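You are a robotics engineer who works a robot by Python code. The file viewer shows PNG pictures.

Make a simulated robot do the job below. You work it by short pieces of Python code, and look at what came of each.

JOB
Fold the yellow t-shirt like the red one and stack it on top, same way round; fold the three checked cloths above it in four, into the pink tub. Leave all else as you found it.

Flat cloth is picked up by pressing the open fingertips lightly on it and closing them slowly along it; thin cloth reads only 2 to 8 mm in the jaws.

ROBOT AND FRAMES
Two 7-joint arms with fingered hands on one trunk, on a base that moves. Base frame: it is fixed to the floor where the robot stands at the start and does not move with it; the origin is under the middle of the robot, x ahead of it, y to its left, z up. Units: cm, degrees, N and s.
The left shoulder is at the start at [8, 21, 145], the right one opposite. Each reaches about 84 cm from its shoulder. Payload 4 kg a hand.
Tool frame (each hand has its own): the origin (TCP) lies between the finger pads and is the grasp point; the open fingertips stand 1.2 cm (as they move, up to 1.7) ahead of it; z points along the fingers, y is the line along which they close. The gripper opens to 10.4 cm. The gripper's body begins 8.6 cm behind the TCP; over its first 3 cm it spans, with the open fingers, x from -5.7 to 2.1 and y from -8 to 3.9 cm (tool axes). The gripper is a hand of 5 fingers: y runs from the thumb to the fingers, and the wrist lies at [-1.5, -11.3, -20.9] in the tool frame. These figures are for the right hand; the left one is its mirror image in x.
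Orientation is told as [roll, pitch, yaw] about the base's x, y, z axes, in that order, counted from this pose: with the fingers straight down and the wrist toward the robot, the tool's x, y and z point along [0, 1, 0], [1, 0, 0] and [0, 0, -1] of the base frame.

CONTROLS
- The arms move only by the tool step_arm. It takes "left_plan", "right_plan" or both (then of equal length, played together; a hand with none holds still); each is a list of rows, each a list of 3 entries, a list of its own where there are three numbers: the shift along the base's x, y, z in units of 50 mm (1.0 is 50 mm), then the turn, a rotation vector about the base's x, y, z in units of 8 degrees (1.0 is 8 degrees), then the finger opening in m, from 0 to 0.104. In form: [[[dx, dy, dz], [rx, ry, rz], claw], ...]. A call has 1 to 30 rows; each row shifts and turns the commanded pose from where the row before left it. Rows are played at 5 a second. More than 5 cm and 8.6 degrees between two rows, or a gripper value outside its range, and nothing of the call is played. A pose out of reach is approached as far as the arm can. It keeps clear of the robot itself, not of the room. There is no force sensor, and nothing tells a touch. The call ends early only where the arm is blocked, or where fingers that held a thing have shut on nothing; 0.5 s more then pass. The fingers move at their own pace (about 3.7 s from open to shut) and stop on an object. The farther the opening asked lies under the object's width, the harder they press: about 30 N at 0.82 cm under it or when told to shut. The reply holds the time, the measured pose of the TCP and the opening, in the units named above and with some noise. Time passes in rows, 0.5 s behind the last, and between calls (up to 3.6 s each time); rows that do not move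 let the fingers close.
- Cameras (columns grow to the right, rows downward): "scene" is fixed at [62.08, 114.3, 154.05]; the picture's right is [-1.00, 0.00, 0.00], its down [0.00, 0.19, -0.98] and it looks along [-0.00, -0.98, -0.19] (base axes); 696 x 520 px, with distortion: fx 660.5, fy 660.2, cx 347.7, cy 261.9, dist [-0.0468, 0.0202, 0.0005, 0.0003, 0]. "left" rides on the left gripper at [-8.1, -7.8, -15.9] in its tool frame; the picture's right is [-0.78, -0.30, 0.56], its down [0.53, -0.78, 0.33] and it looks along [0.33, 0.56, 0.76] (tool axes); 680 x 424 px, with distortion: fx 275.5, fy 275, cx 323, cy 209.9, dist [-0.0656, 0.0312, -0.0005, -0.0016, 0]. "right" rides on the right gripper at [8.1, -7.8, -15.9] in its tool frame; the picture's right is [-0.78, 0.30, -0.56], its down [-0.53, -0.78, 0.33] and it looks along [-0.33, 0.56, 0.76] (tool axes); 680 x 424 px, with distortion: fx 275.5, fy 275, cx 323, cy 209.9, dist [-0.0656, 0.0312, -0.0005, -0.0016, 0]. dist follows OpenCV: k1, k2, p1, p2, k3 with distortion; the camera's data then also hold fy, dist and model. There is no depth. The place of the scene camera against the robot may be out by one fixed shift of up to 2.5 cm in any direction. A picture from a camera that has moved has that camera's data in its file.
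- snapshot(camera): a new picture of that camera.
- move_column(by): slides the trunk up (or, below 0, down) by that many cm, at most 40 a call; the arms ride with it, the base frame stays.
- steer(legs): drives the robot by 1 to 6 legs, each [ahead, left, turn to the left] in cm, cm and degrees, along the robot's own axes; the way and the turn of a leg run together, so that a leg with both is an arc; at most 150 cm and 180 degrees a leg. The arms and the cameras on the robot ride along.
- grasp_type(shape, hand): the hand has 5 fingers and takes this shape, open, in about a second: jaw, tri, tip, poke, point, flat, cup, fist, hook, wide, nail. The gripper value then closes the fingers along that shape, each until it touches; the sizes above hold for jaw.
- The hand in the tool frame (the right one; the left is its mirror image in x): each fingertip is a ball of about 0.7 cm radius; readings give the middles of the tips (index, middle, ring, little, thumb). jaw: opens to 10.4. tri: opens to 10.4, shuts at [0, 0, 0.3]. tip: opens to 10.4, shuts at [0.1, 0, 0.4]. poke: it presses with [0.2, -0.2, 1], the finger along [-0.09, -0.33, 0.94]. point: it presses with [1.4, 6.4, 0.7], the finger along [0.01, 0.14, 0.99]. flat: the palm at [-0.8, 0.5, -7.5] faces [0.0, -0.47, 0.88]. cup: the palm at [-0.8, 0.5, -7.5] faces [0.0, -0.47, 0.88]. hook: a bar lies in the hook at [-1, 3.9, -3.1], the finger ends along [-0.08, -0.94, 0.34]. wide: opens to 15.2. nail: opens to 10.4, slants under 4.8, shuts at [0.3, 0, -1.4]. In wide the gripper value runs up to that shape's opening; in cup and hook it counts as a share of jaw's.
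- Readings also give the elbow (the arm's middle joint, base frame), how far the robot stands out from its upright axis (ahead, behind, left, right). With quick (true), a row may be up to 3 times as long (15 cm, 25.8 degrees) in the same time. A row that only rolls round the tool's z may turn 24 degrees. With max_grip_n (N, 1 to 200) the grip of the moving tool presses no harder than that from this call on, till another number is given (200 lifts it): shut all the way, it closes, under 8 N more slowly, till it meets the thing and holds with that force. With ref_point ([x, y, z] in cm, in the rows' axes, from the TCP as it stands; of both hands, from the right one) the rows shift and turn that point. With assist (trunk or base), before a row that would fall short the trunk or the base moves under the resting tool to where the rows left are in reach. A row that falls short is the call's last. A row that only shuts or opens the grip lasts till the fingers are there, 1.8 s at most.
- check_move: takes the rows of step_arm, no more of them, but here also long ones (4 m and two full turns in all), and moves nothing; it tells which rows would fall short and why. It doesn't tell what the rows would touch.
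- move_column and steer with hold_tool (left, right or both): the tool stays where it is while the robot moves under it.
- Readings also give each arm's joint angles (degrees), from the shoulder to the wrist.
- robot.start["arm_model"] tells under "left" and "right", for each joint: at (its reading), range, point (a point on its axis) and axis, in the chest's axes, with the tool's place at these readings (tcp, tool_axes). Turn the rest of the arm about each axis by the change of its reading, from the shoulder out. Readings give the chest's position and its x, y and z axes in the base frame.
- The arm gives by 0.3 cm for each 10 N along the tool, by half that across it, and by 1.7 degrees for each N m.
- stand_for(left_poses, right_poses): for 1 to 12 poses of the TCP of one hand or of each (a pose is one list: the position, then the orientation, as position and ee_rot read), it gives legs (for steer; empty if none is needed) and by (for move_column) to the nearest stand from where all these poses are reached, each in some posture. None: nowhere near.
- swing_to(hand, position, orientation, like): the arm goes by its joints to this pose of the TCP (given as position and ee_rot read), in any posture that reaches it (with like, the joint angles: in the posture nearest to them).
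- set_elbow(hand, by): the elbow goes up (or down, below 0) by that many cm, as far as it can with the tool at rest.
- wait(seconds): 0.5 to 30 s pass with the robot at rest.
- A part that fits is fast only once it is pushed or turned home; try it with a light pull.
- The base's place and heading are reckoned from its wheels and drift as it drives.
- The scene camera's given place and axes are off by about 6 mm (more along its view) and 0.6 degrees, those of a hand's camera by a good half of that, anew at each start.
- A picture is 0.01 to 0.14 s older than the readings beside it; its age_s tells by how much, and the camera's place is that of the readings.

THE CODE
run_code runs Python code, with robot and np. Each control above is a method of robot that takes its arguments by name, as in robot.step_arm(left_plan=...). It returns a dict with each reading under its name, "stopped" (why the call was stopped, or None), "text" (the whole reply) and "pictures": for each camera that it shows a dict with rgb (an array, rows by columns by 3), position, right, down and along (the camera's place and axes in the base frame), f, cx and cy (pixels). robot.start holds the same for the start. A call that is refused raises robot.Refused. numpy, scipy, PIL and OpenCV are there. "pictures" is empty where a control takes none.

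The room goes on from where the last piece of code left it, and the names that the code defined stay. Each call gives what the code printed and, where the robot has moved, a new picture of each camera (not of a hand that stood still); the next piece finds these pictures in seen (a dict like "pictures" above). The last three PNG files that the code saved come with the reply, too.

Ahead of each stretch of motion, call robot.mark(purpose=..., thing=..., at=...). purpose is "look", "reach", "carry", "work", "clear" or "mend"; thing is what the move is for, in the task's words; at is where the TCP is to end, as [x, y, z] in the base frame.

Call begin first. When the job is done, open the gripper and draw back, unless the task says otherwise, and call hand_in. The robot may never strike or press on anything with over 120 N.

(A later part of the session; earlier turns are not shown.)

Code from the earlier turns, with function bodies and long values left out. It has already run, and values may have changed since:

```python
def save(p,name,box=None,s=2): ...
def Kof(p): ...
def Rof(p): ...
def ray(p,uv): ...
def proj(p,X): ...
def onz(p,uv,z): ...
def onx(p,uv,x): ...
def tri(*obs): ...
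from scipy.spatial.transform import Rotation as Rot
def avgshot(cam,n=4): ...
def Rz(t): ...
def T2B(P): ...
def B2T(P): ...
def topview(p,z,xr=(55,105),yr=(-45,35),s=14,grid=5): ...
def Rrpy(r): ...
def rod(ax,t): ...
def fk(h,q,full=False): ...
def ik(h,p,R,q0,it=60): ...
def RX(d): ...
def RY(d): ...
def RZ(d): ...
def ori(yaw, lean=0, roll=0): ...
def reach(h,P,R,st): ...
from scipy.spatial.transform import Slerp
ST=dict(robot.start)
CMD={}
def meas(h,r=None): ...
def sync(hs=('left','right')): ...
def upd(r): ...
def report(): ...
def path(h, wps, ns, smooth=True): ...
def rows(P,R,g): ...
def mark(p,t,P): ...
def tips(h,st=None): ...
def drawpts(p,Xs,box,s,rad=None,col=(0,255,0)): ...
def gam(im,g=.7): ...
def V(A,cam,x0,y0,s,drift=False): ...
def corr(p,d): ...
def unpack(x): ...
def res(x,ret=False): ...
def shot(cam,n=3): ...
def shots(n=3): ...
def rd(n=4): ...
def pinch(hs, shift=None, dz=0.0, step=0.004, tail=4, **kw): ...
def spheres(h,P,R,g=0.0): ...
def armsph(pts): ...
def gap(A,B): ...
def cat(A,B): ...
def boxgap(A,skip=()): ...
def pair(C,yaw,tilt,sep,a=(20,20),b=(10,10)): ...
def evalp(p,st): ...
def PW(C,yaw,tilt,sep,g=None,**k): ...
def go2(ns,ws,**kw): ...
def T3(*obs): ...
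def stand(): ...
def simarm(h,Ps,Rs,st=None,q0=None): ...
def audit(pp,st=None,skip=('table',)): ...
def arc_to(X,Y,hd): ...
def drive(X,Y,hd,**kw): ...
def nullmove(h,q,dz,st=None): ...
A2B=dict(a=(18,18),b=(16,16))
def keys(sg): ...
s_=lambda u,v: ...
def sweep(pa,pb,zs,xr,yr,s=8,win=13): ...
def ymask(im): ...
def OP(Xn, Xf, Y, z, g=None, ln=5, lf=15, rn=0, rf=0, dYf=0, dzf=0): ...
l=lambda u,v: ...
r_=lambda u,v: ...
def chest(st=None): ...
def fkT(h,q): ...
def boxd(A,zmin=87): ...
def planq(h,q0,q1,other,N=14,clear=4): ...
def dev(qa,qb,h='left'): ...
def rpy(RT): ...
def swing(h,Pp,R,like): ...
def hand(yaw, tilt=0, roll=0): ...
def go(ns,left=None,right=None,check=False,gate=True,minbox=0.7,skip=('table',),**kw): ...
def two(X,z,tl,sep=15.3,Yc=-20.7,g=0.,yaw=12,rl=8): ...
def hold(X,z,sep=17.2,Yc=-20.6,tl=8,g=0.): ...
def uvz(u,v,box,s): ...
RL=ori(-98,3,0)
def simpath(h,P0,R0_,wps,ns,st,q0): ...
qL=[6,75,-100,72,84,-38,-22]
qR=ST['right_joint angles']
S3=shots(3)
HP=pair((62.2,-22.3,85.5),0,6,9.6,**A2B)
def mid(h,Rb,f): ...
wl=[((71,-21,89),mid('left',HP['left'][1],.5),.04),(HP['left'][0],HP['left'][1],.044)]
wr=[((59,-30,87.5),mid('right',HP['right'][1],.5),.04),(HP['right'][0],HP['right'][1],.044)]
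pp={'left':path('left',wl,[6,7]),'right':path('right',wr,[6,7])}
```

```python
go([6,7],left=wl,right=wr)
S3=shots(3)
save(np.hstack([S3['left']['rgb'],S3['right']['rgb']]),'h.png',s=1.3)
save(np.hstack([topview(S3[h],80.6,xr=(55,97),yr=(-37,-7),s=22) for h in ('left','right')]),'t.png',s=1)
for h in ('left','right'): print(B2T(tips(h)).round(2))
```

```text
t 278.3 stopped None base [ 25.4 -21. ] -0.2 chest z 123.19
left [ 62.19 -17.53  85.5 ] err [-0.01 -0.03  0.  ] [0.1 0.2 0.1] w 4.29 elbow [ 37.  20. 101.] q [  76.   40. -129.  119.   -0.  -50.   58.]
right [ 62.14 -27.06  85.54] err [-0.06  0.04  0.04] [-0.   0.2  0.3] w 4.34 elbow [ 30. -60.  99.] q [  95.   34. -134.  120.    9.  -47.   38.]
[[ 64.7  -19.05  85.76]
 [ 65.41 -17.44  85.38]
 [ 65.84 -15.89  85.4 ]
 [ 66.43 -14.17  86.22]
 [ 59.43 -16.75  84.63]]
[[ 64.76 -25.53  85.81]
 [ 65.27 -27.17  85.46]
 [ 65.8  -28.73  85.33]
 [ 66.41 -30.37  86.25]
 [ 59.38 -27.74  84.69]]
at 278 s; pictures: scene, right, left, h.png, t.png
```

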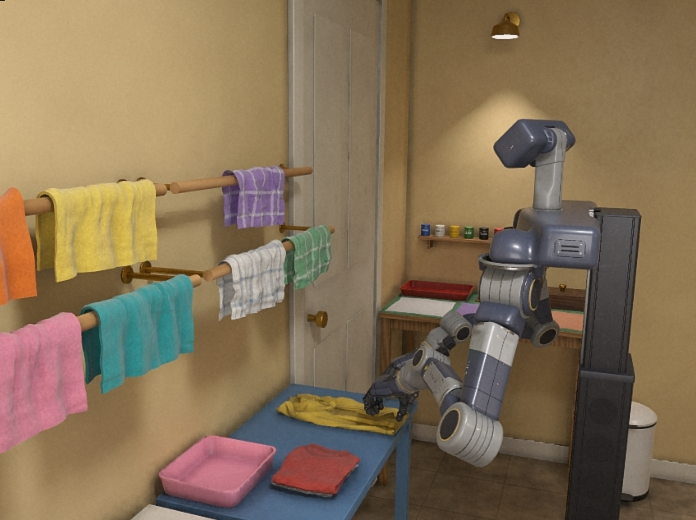

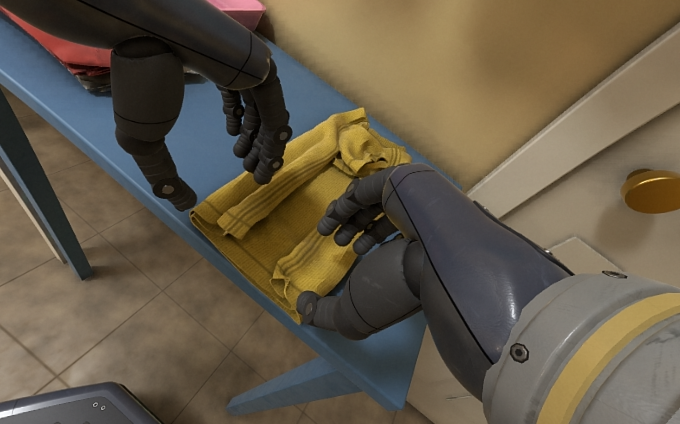

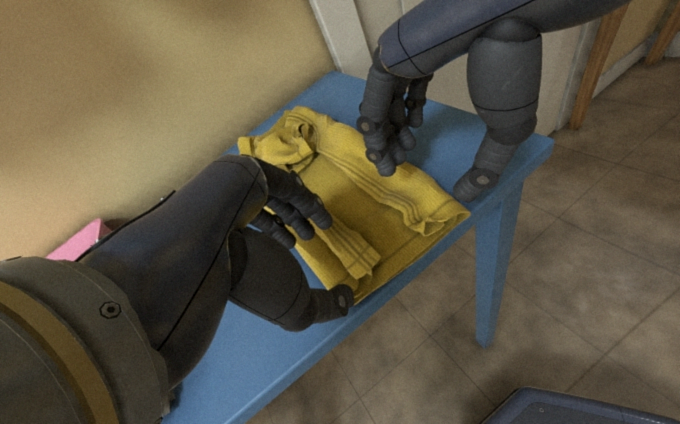

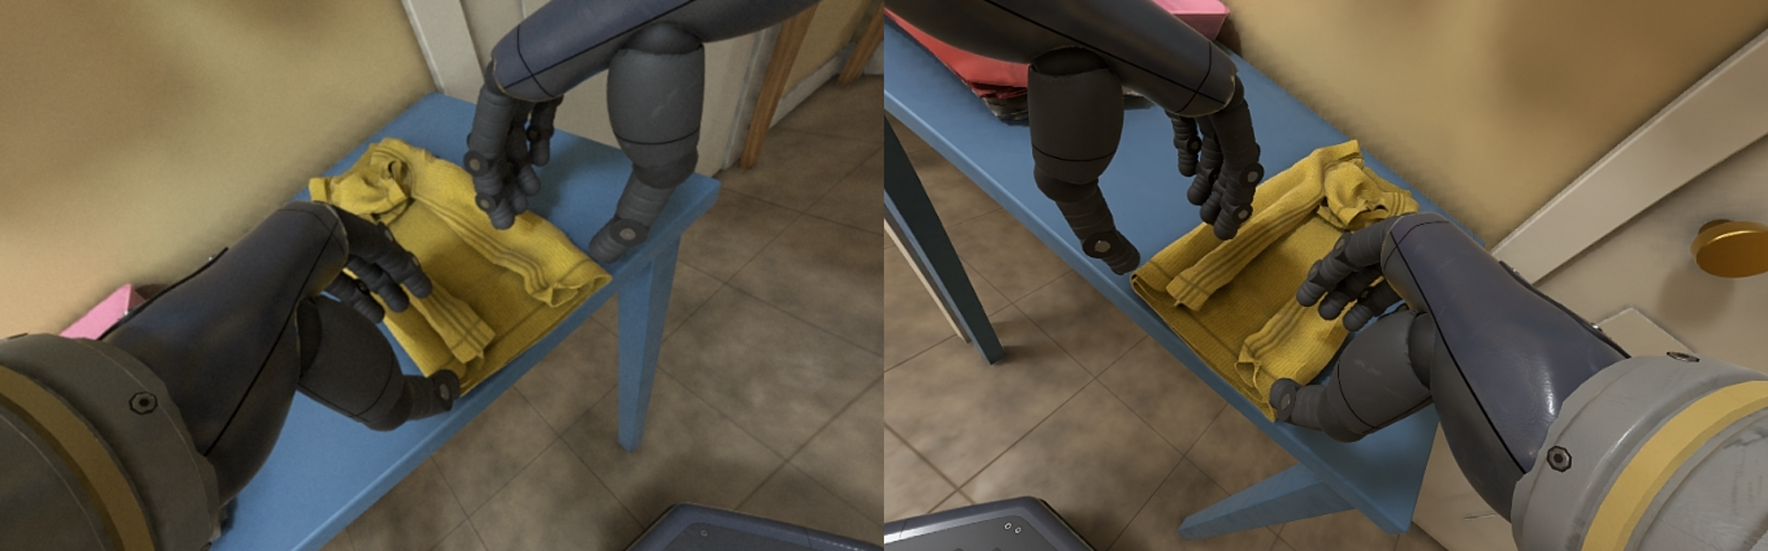

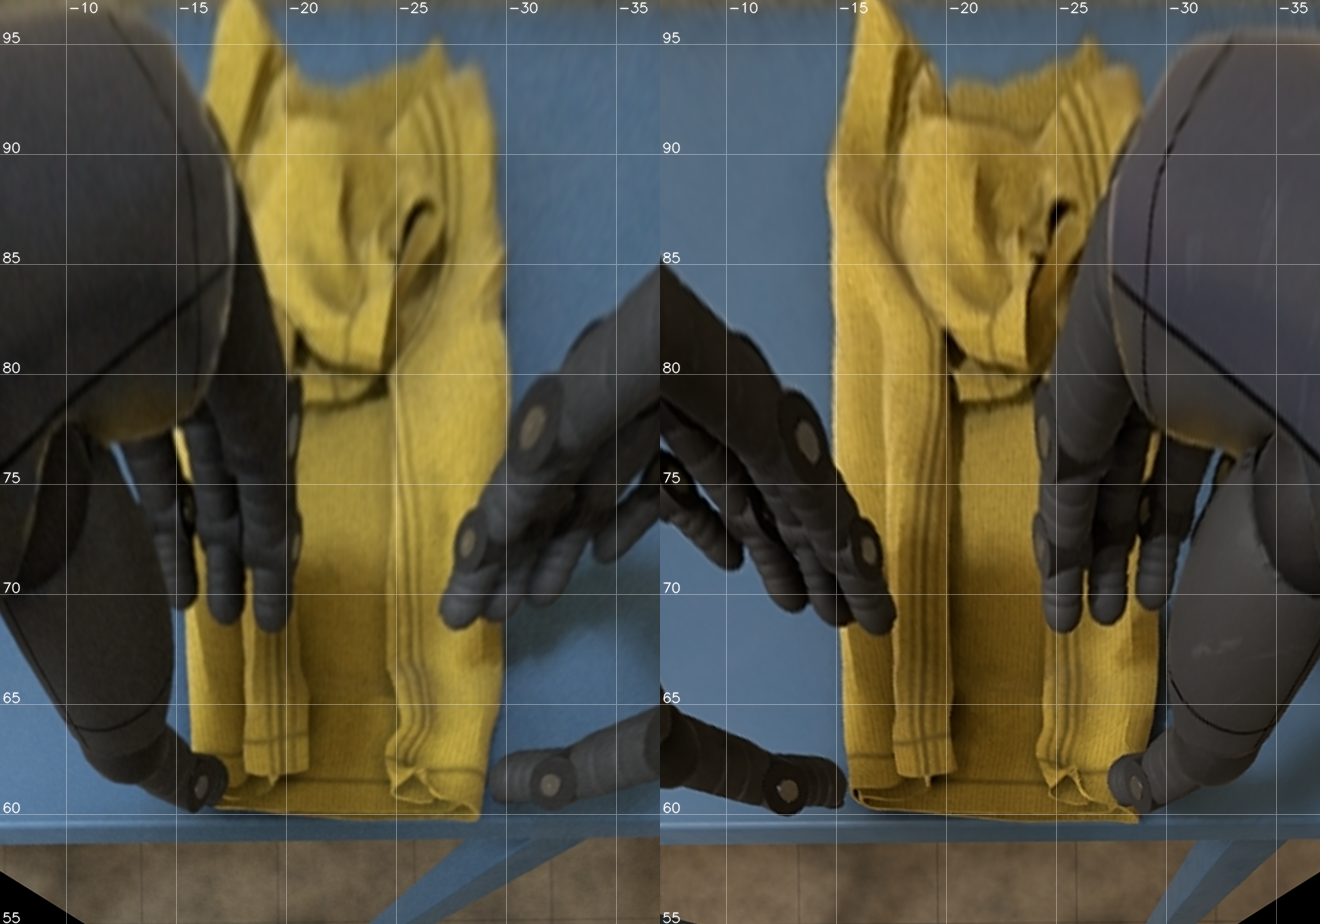

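```python
HP=pair((61.5,-22.2,81.4),0,3,9.0,**A2B)
HP['left']=(HP['left'][0]+[.3,0,0],HP['left'][1]);HP['right']=(HP['right'][0]+[-.2,0,0],HP['right'][1])
print(evalp(HP,stand()))
go([4],left=[(*HP['left'],.044)],right=[(*HP['right'],.044)])
for h in ('left','right'): print(B2T(tips(h)).round(2))
pinch(['left','right'],shift={'left':(1.0,-.2,0),'right':(1.0,.2,0)},max_grip_n=14)
S3=shots(2)
save(np.hstack([S3['left']['rgb'][100:380,250:520],S3['right']['rgb'][100:380,160:430]]),'h.png',s=3.2)
```

```text
(35, 33, np.float64(2.5), (np.float64(24.2), 'tub'))
t 280.3 stopped None base [ 25.4 -21. ] -0.2 chest z 123.13
left [ 61.74 -17.63  81.44] err [-0.06  0.07  0.04] [ 0.2 -0.3  0.1] w 4.32 elbow [ 36.  19. 100.] q [  76.   38. -133.  113.   -1.  -46.   60.]
right [ 61.3  -26.66  81.4 ] err [-0.    0.04  0.  ] [ 0.1 -0.2  0.2] w 4.39 elbow [ 32. -61. 100.] q [  90.   37. -137.  114.    4.  -42.   48.]
[[ 64.26 -19.15  81.59]
 [ 64.82 -17.75  81.25]
 [ 65.44 -16.07  81.16]
 [ 66.   -14.28  81.98]
 [ 58.94 -16.85  80.69]]
[[ 63.93 -25.14  81.56]
 [ 64.42 -26.78  81.18]
 [ 64.99 -28.29  81.3 ]
 [ 65.58 -29.98  81.92]
 [ 58.5  -27.33  80.68]]
t 283.0 stopped None base [ 25.4 -21. ] -0.2 chest z 123.14
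left [ 62.09 -17.81  81.51] err [-0.71  0.09  0.11] [ 0.3  0.5 -0. ] w 1.66 elbow [ 37.  19. 100.] q [  74.   38. -130.  112.    1.  -46.   58.]
right [ 62.2  -26.37  81.62] err [-0.1   0.13  0.22] [-0.  -0.5  0.1] w 1.25 elbow [ 33. -61. 100.] q [  87.   36. -133.  113.    6.  -42.   46.]
{'left': [[-0.53, 0.73, 0.15], [1.12, 1.33, 0.25], [2.65, 1.27, -0.01], [4.25, 1.38, -1.23], [-0.01, -2.29, 0.35]], 'right': [[0.66, 1.2, 0.25], [-1.03, 1.4, 0.28], [-2.65, 0.96, 0.04], [-4.34, 1.09, -1.11], [0.16, -0.4, 0.02]]}
at 283 s; pictures: scene, right, left, h.png
```

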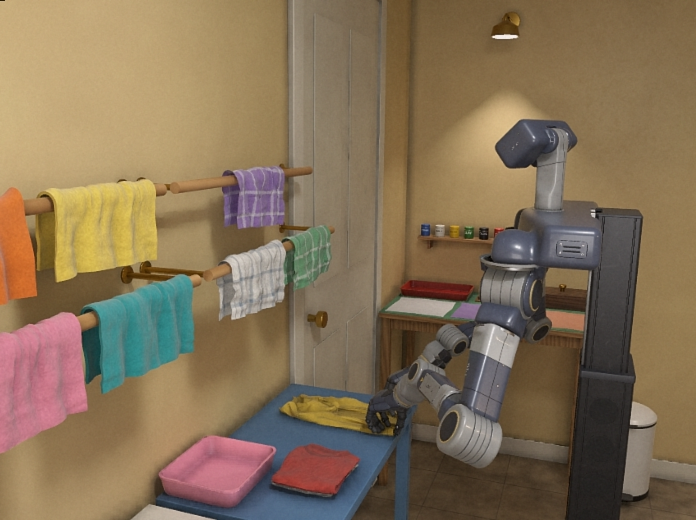

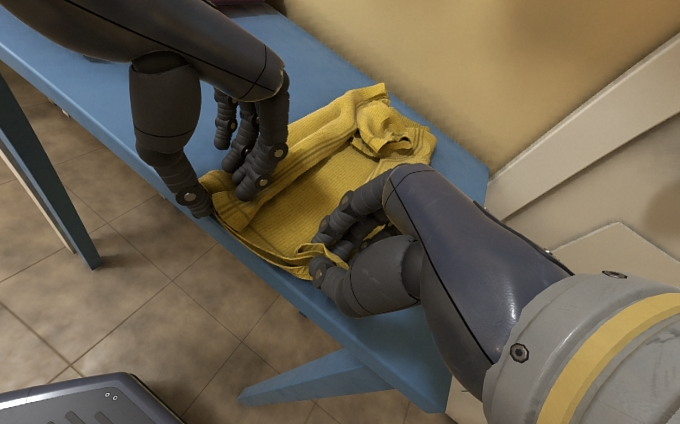

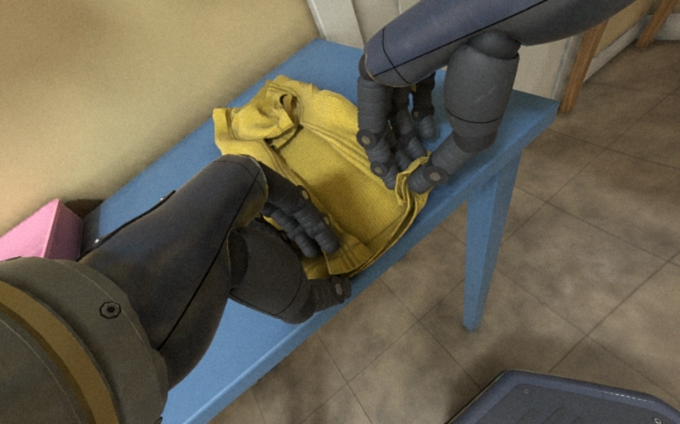

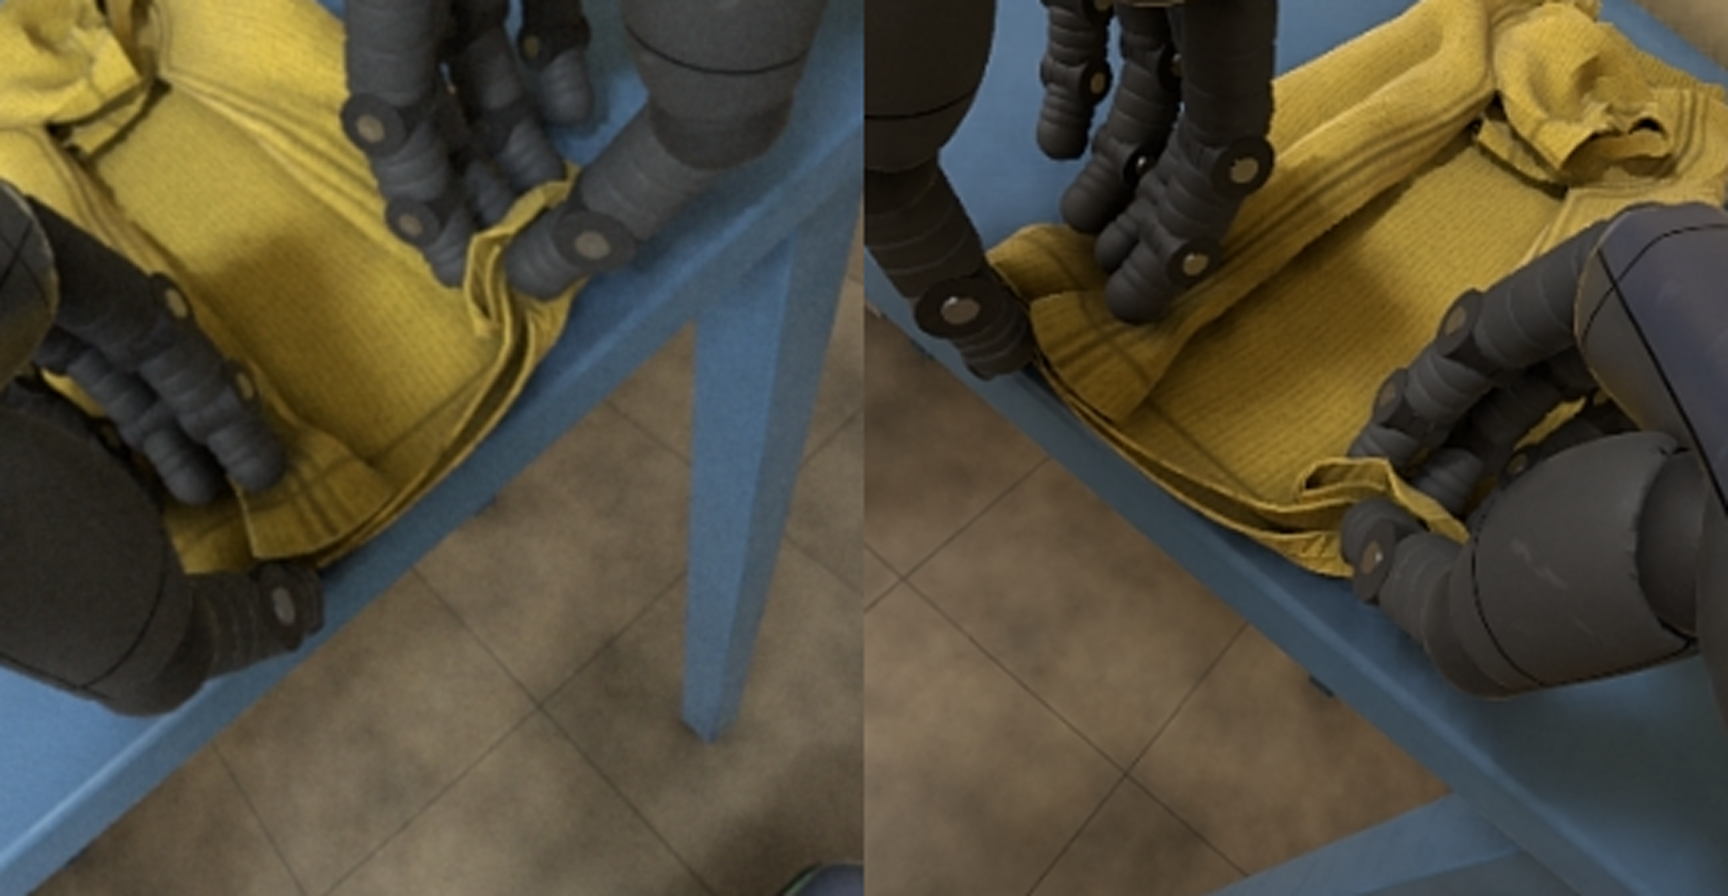

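```python
P=CMD['left'][0]
go([2,5],left=[(P+[-.5,0,.3],None,0.),(P+[-.5,0,.3],None,0.)])
print(ST['left_fingertips'])
S3=shots(2)
save(np.hstack([S3['left']['rgb'][100:380,250:520],S3['right']['rgb'][100:380,160:430]]),'h.png',s=3.2)
```

```text
t 284.9 stopped None base [ 25.4 -21. ] -0.2 chest z 123.13
left [ 61.65 -17.8   81.57] err [-0.65  0.1  -0.13] [ 0.4  0.4 -0.1] w 0.65 elbow [ 37.  19. 100.] q [  75.   38. -131.  112.    0.  -47.   59.]
right [ 62.24 -26.38  81.64] err [-0.06  0.12  0.24] [-0.  -0.5  0.1] w 0.75 elbow [ 33. -61. 100.] q [  87.   36. -133.  113.    6.  -42.   46.]
[[-0.52, 0.27, 0.08], [1.16, 0.85, 0.25], [2.81, 0.64, -0.01], [4.31, 0.94, -1.15], [0.0, -1.91, 0.39]]
at 286 s; pictures: scene, right, left, h.png
```

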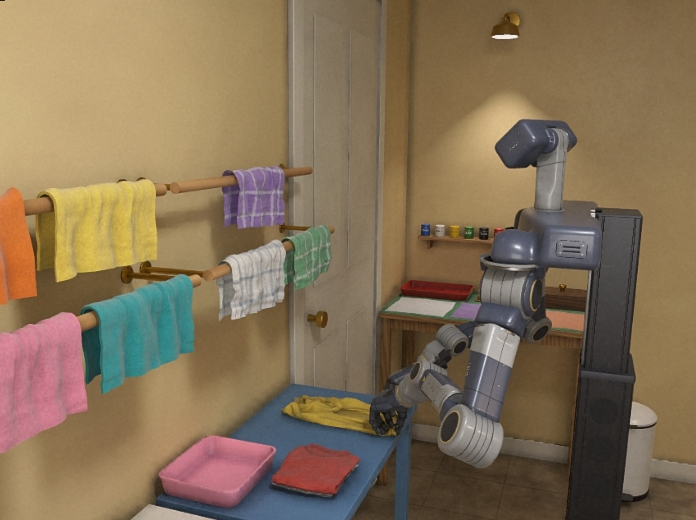

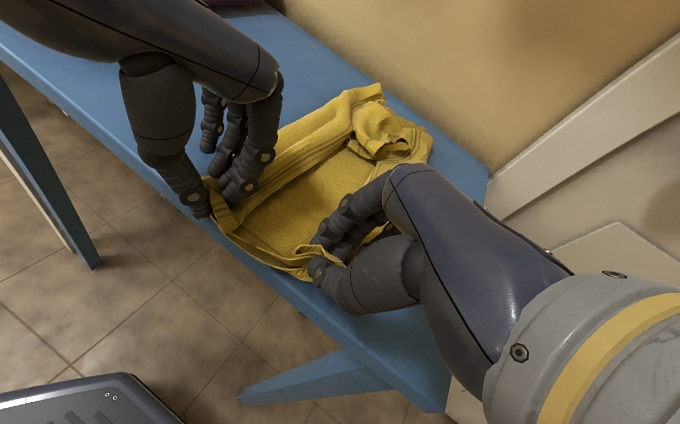

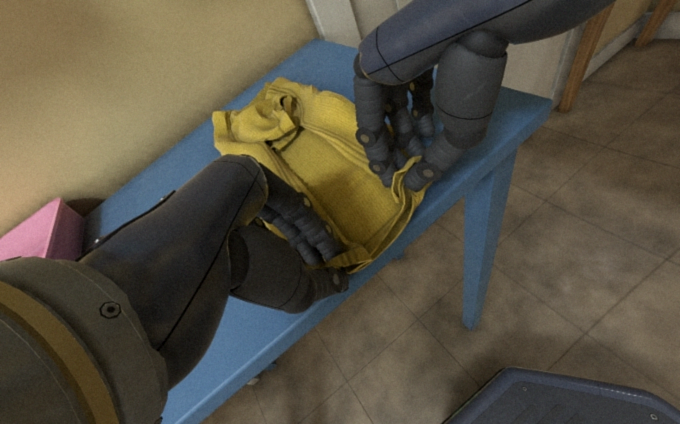

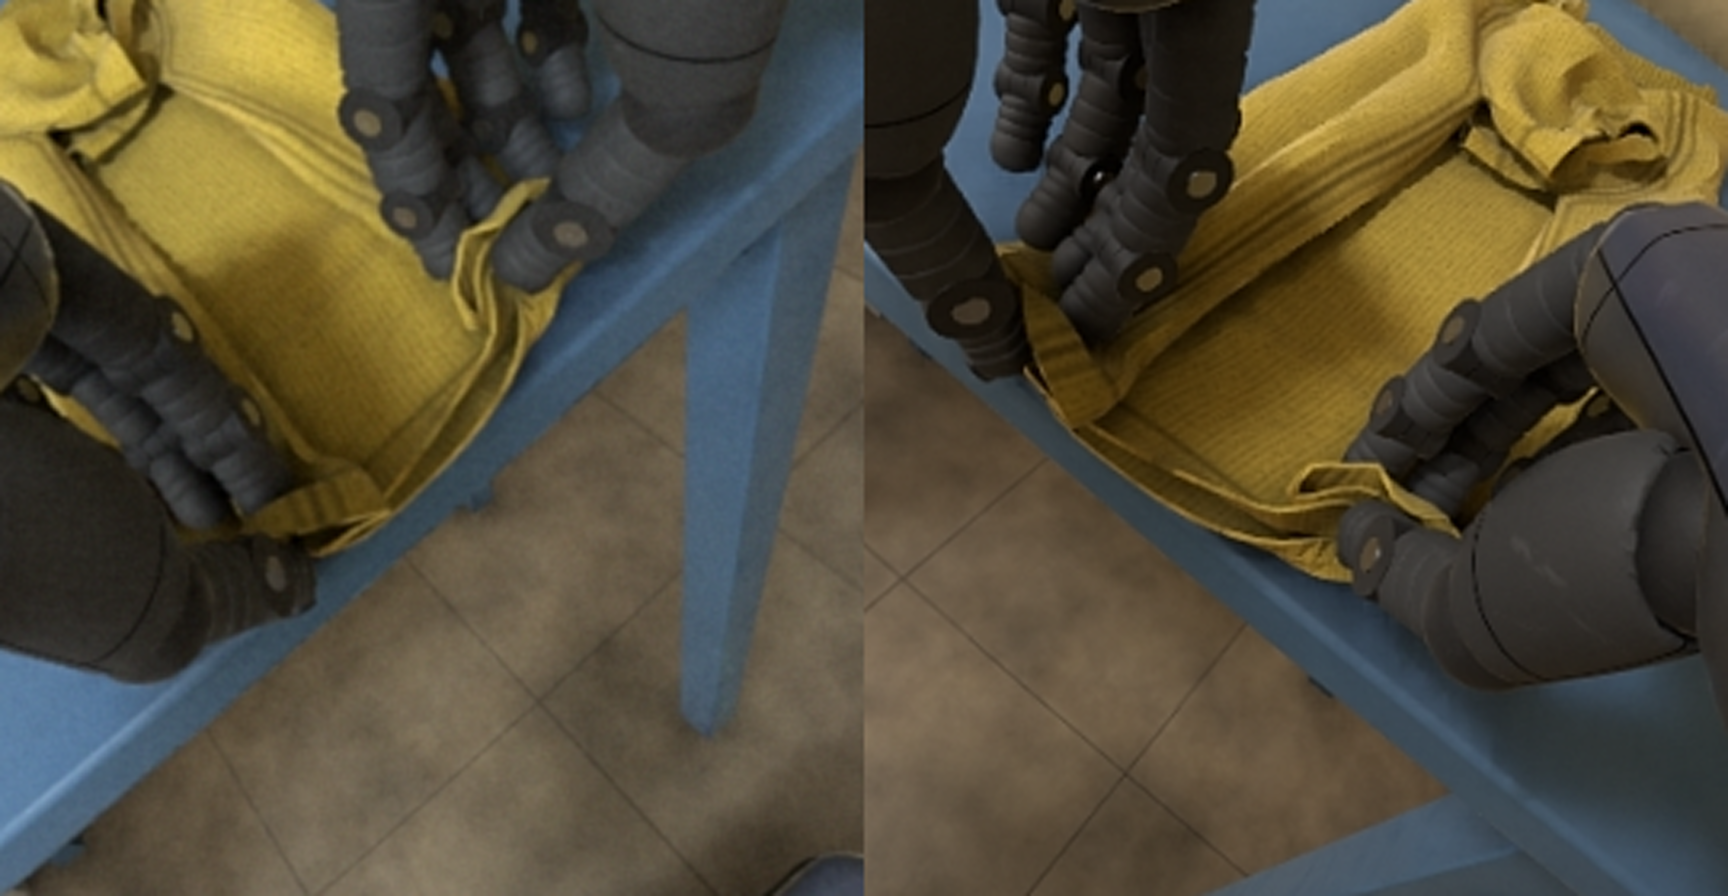

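```python
mark('work','yellow t-shirt hem',(90,-22.4,83.5))
a=pair((62.0,-22.2,84),0,4,9.0,**A2B);b=pair((64.5,-22.2,88.5),0,6,9.4,**A2B)
a['left']=(a['left'][0]+[-.2,0,0],a['left'][1]);b['left']=(b['left'][0]+[-.2,0,0],b['left'][1])
go([3,3],left=[(*a['left'],0.),(*b['left'],0.)],right=[(*a['right'],0.),(*b['right'],0.)])
print(ST['left_fingertips'],ST['right_fingertips'])
S3=shots(2)
save(np.hstack([S3['left']['rgb'][100:400,250:550],S3['right']['rgb'][100:400,130:430]]),'h.png',s=2.9)
save(S3['scene']['rgb'],'b.png',box=(265,365,425,455),s=8)
```

```text
t 287.2 stopped None base [ 25.4 -21. ] -0.2 chest z 123.13
left [ 64.27 -17.52  88.5 ] err [-0.03 -0.02  0.  ] [ 0.  -0.   0.1] w 0.05 elbow [ 39.  19. 101.] q [  69.   40. -119.  121.    8.  -55.   54.]
right [ 64.48 -26.79  88.47] err [-0.02  0.11 -0.03] [-0.1  0.2  0.1] w 0.73 elbow [ 35. -61. 100.] q [  80.   37. -120.  121.   14.  -53.   42.]
[[-0.6, 0.85, 0.36], [1.1, 0.86, 0.26], [2.83, 0.17, 0.1], [4.2, 0.39, -1.2], [0.11, -0.56, 0.31]] [[0.67, 1.06, 0.45], [-1.09, 1.06, 0.27], [-2.73, 0.49, -0.1], [-4.28, 0.81, -1.17], [0.19, -0.52, 0.15]]
at 287 s; pictures: scene, right, left, h.png, b.png
```

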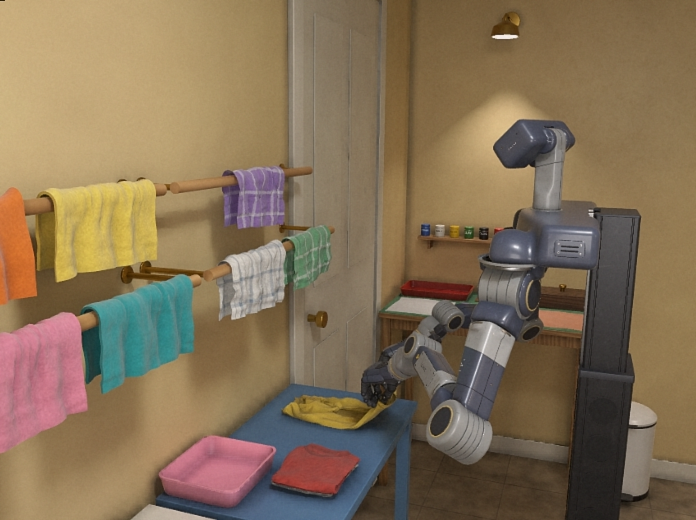

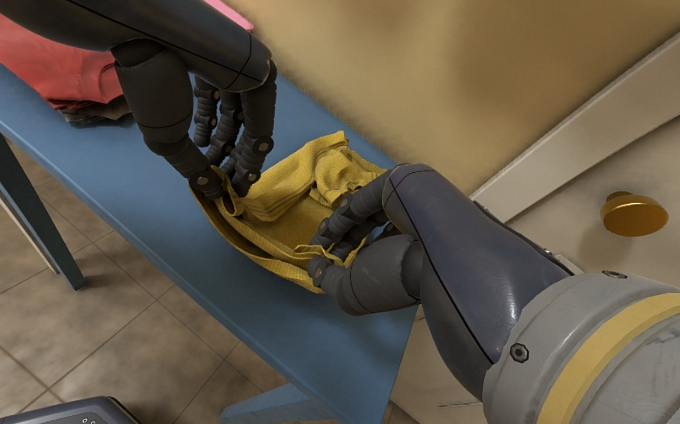

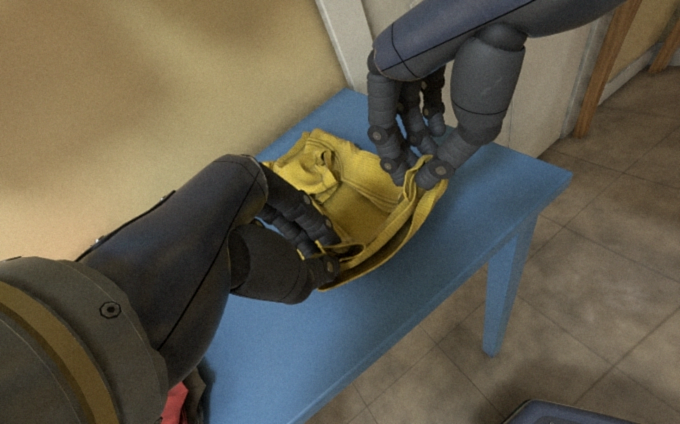

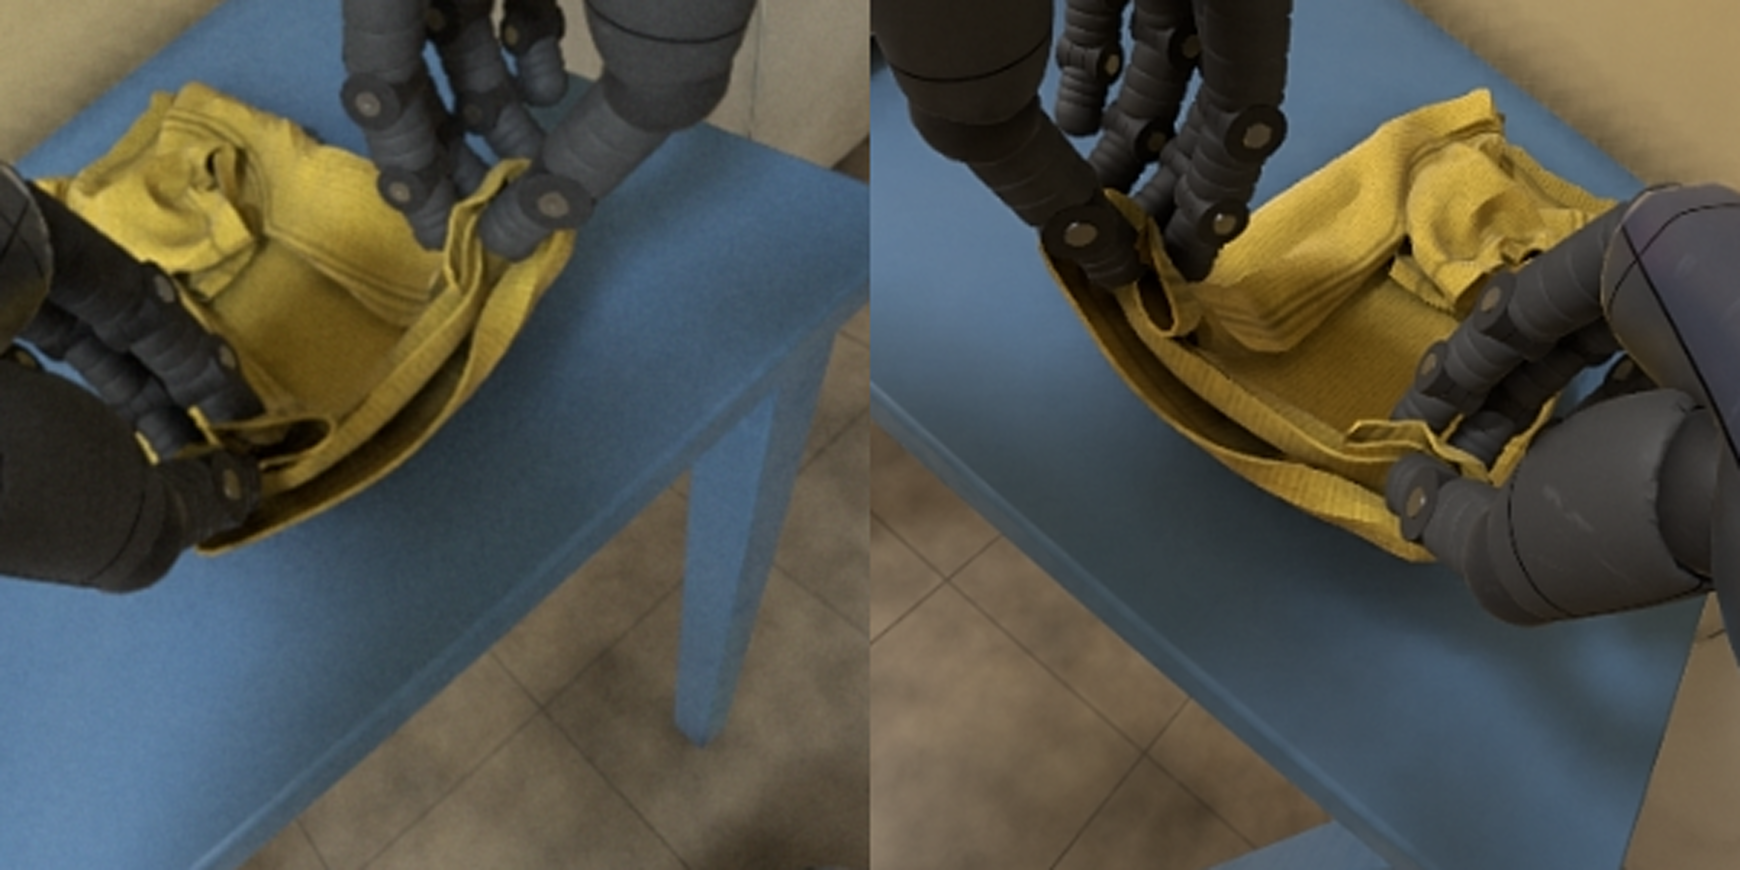

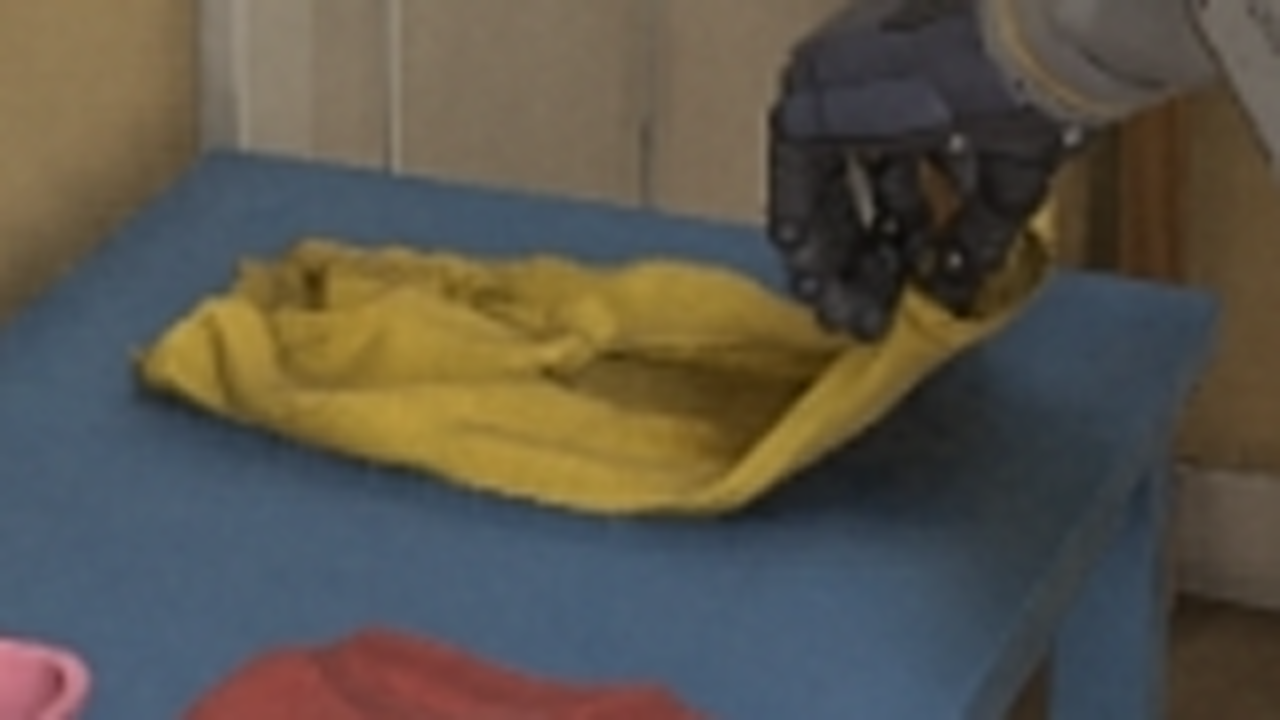

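```python
ws=[PW(C,0,tl,sp,0.,**A2B) for C,tl,sp in [((69.5,-22.3,92.8),6,9.6),((76,-22.3,94.3),4,9.8),((83,-22.4,91.8),0,10),((87.3,-22.5,87.2),-3,10)]]
go2([3,3,4,4],ws)
S3=shots(3)
save(np.hstack([S3['left']['rgb'],S3['right']['rgb']]),'h.png',s=1.3)
save(S3['scene']['rgb'],'b.png',box=(265,365,425,455),s=8)
```

```text
t 290.8 stopped None base [ 25.4 -21. ] -0.2 chest z 123.13
left [ 87.21 -17.46  87.18] err [-0.09  0.04 -0.02] [-0.   0.   0.1] w 0.05 elbow [ 55.  13. 107.] q [ 26.  58. -78.  67.  55. -45.  27.]
right [ 87.27 -27.47  87.12] err [-0.03  0.03 -0.08] [0.  0.  0.1] w 0.7 elbow [ 53. -55. 105.] q [ 29.  55. -73.  67.  55. -48.  19.]
at 291 s; pictures: scene, right, left, h.png, b.png
```

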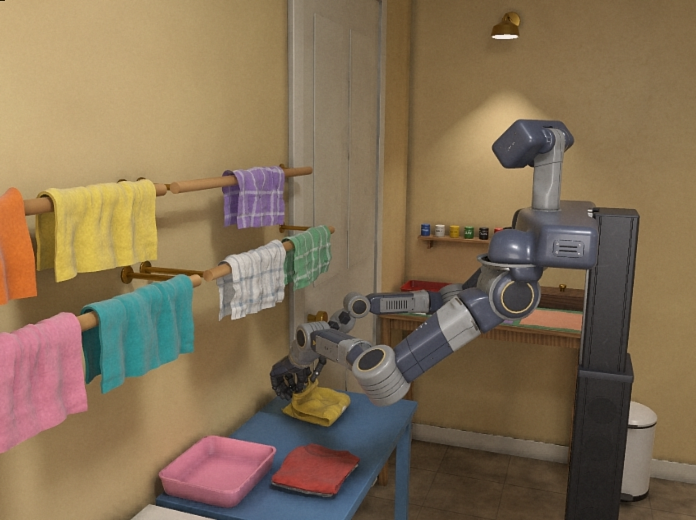

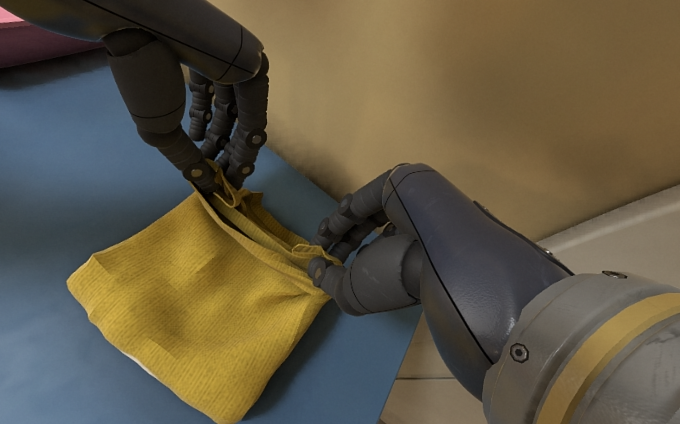

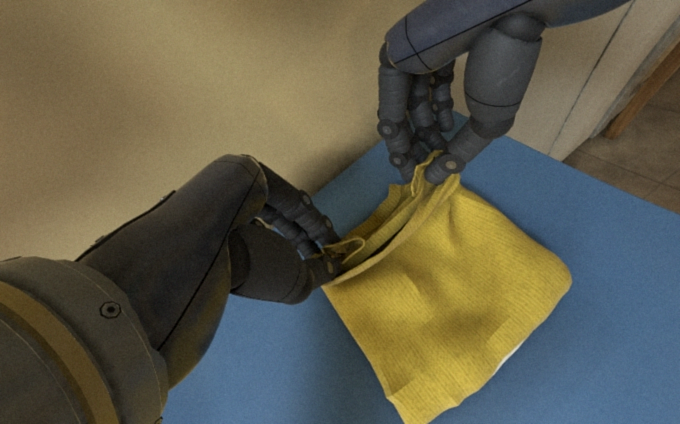

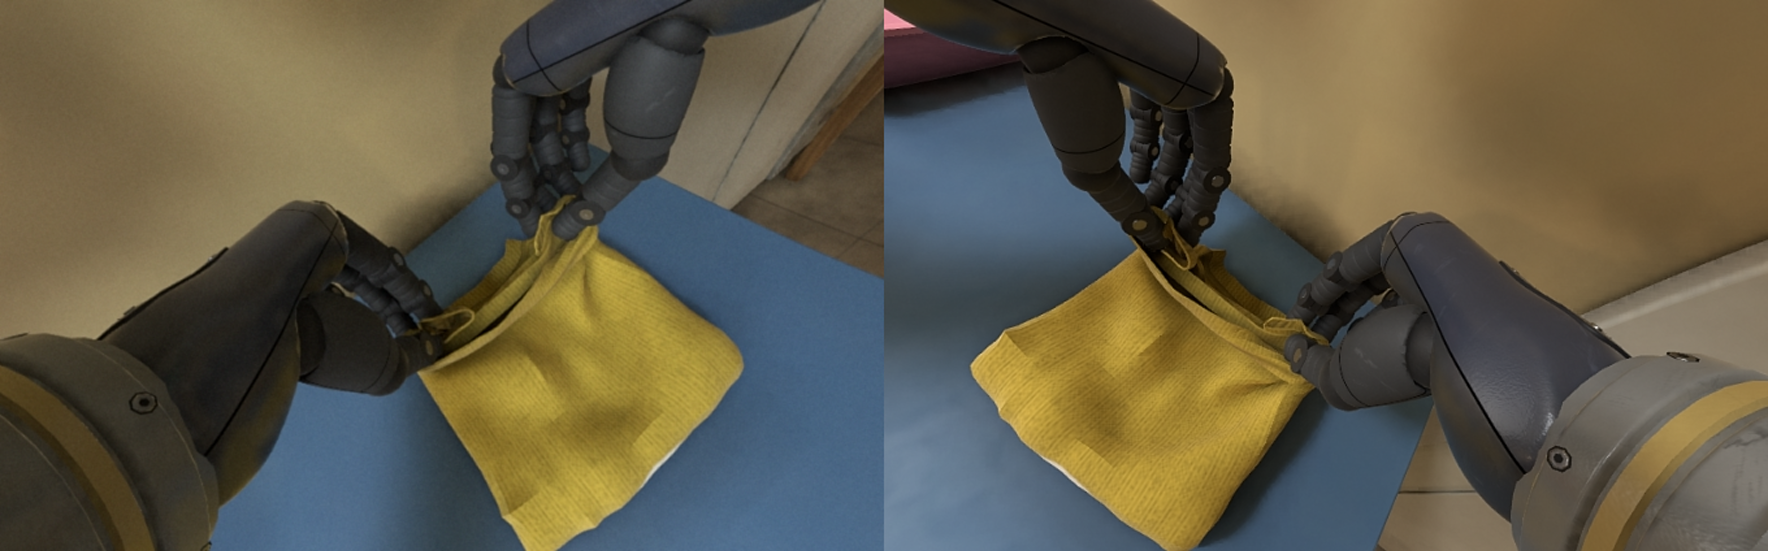

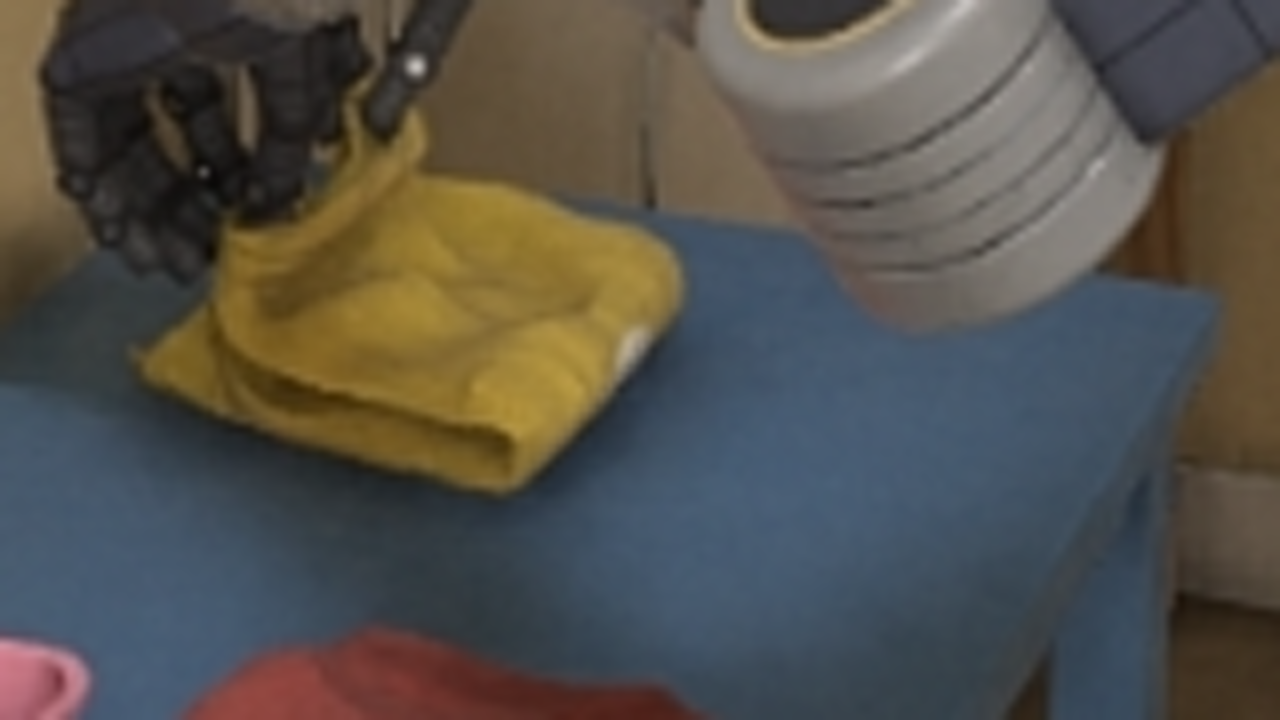

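```python
L,Rr,Sc=S3['left'],S3['right'],S3['scene']
save(np.hstack([topview(S3[h],81.5,xr=(67,97),yr=(-37,-7),s=26) for h in ('left','right')]),'t.png',s=1)
print('neck -Y',B2T(onz(L,(506/1.3,240/1.3),80.4)).round(1),'neck +Y',B2T(onz(Rr,((1225-884)/1.3,252/1.3),80.4)).round(1))
print('fold +Y',T3((Rr,((972-884)/1.3,368/1.3)),(Sc,uvz(525,465,(265,365),8))),'fold -Y',T3((L,(744/1.3,365/1.3)),(Sc,uvz(685,290,(265,365),8))))
```

```text
neck -Y [ 92.5 -27.   80.4] neck +Y [ 92.4 -18.5  80.4]
fold +Y (array([ 76.6, -14.5,  81.6]), [0.44, 0.44]) fold -Y (array([ 76.7, -29.4,  81.7]), [0.38, 0.38])
at 291 s; pictures: t.png
```

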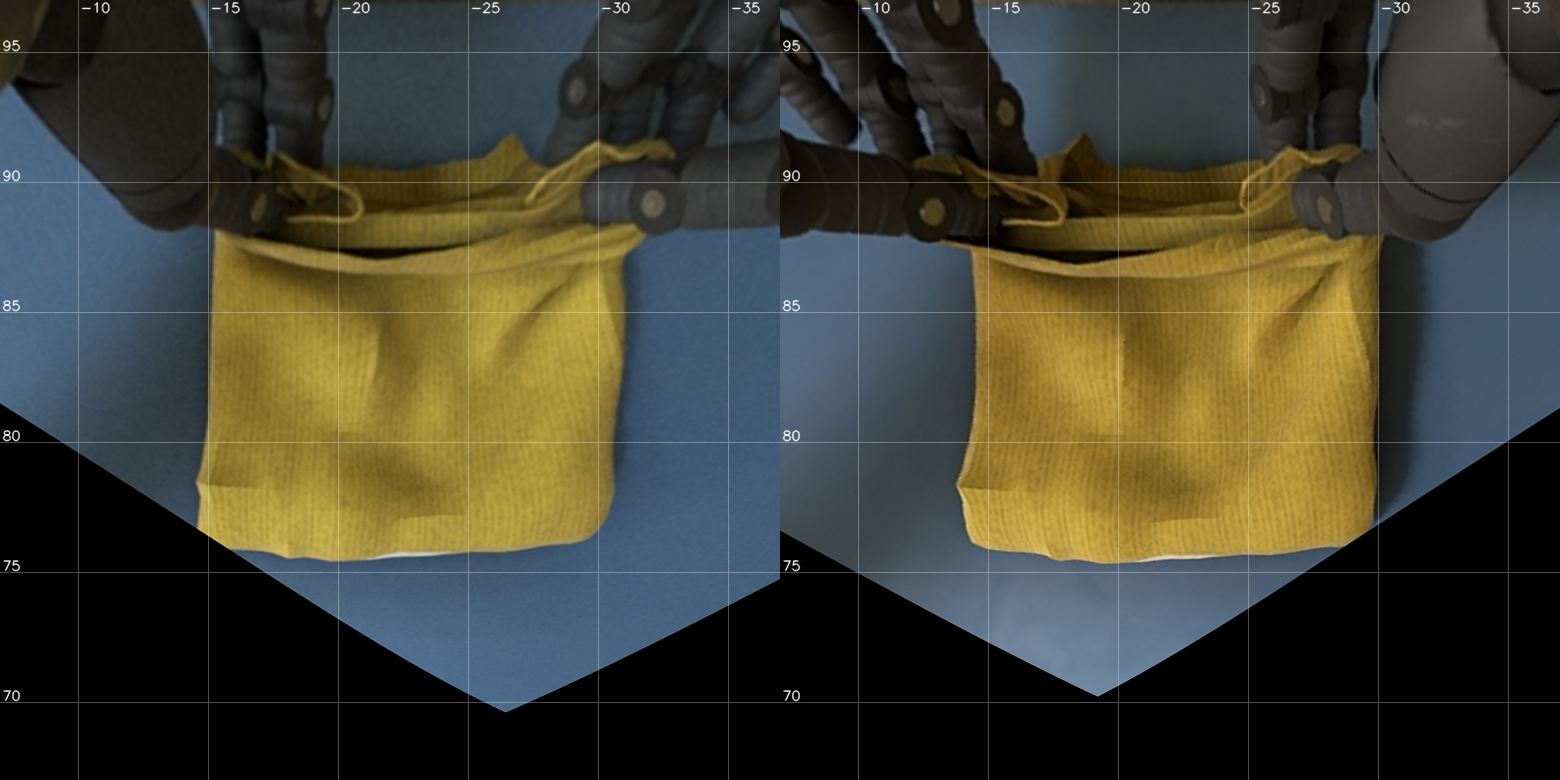

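```python
go2([4],[PW((89.0,-22.5,83.7),0,-6,10,0.,**A2B)])
mark('clear','yellow t-shirt hem',(90.5,-22.5,86.5))
ws=[PW((89.6,-22.5,83.7),0,-6,10,.014,**A2B),PW((91.3,-22.5,83.9),0,-6,10,.026,**A2B),PW((91.6,-22.5,85.6),0,-8,10,.034,**A2B),PW((90.4,-22.6,86.8),0,-14,9.8,.048,**A2B)]
for w in ws: print(evalp({h:w[h][:2] for h in w},stand()))
go2([2,3,2,3],ws)
S3=shots(3)
save(np.hstack([S3['left']['rgb'],S3['right']['rgb']]),'h.png',s=1.3)
save(S3['scene']['rgb'],'b.png',box=(265,365,425,455),s=8)
save(np.hstack([topview(S3[h],82,xr=(67,97),yr=(-37,-7),s=26) for h in ('left','right')]),'t.png',s=1)
for h in ('left','right'): print(B2T(tips(h)).round(2))
```

```text
t 292.3 stopped None base [ 25.4 -21. ] -0.2 chest z 123.16
left [ 88.97 -17.53  83.67] err [-0.03 -0.03 -0.03] [-0.  -0.1  0.1] w 0.05 elbow [ 56.  11. 107.] q [ 20.  58. -77.  54.  63. -42.  19.]
right [ 88.98 -27.5   83.62] err [-0.02  0.   -0.08] [ 0.1 -0.1  0.1] w 0.7 elbow [ 55. -54. 106.] q [ 24.  56. -72.  55.  62. -45.  12.]
(50, 50, np.float64(3.5), (np.float64(3.7), 'wall'))
(44, 44, np.float64(3.5), (np.float64(2.0), 'wall'))
(43, 43, np.float64(3.5), (np.float64(1.5), 'wall'))
(41, 42, np.float64(3.3), (np.float64(2.3), 'wall'))
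t 296.2 stopped None base [ 25.4 -21. ] -0.2 chest z 123.16
left [ 90.41 -17.73  86.73] err [ 0.01 -0.03 -0.07] [ 0.1 -0.2 -0. ] w 4.73 elbow [ 59.   8. 110.] q [ 14.  65. -71.  44.  72. -52.  13.]
right [ 90.51 -27.46  86.67] err [ 0.11  0.04 -0.13] [-0.  0.  0.] w 4.63 elbow [ 58. -51. 109.] q [ 17.  63. -67.  44.  70. -55.   8.]
[[ 93.17 -19.34  86.05]
 [ 93.51 -17.72  85.52]
 [ 94.1  -16.11  85.35]
 [ 94.87 -14.49  85.91]
 [ 87.3  -16.91  86.92]]
[[ 93.25 -25.94  86.03]
 [ 93.55 -27.46  85.49]
 [ 94.14 -28.95  85.34]
 [ 94.99 -30.71  85.85]
 [ 87.33 -28.25  86.91]]
at 296 s; pictures: scene, right, left, h.png, b.png, t.png
```

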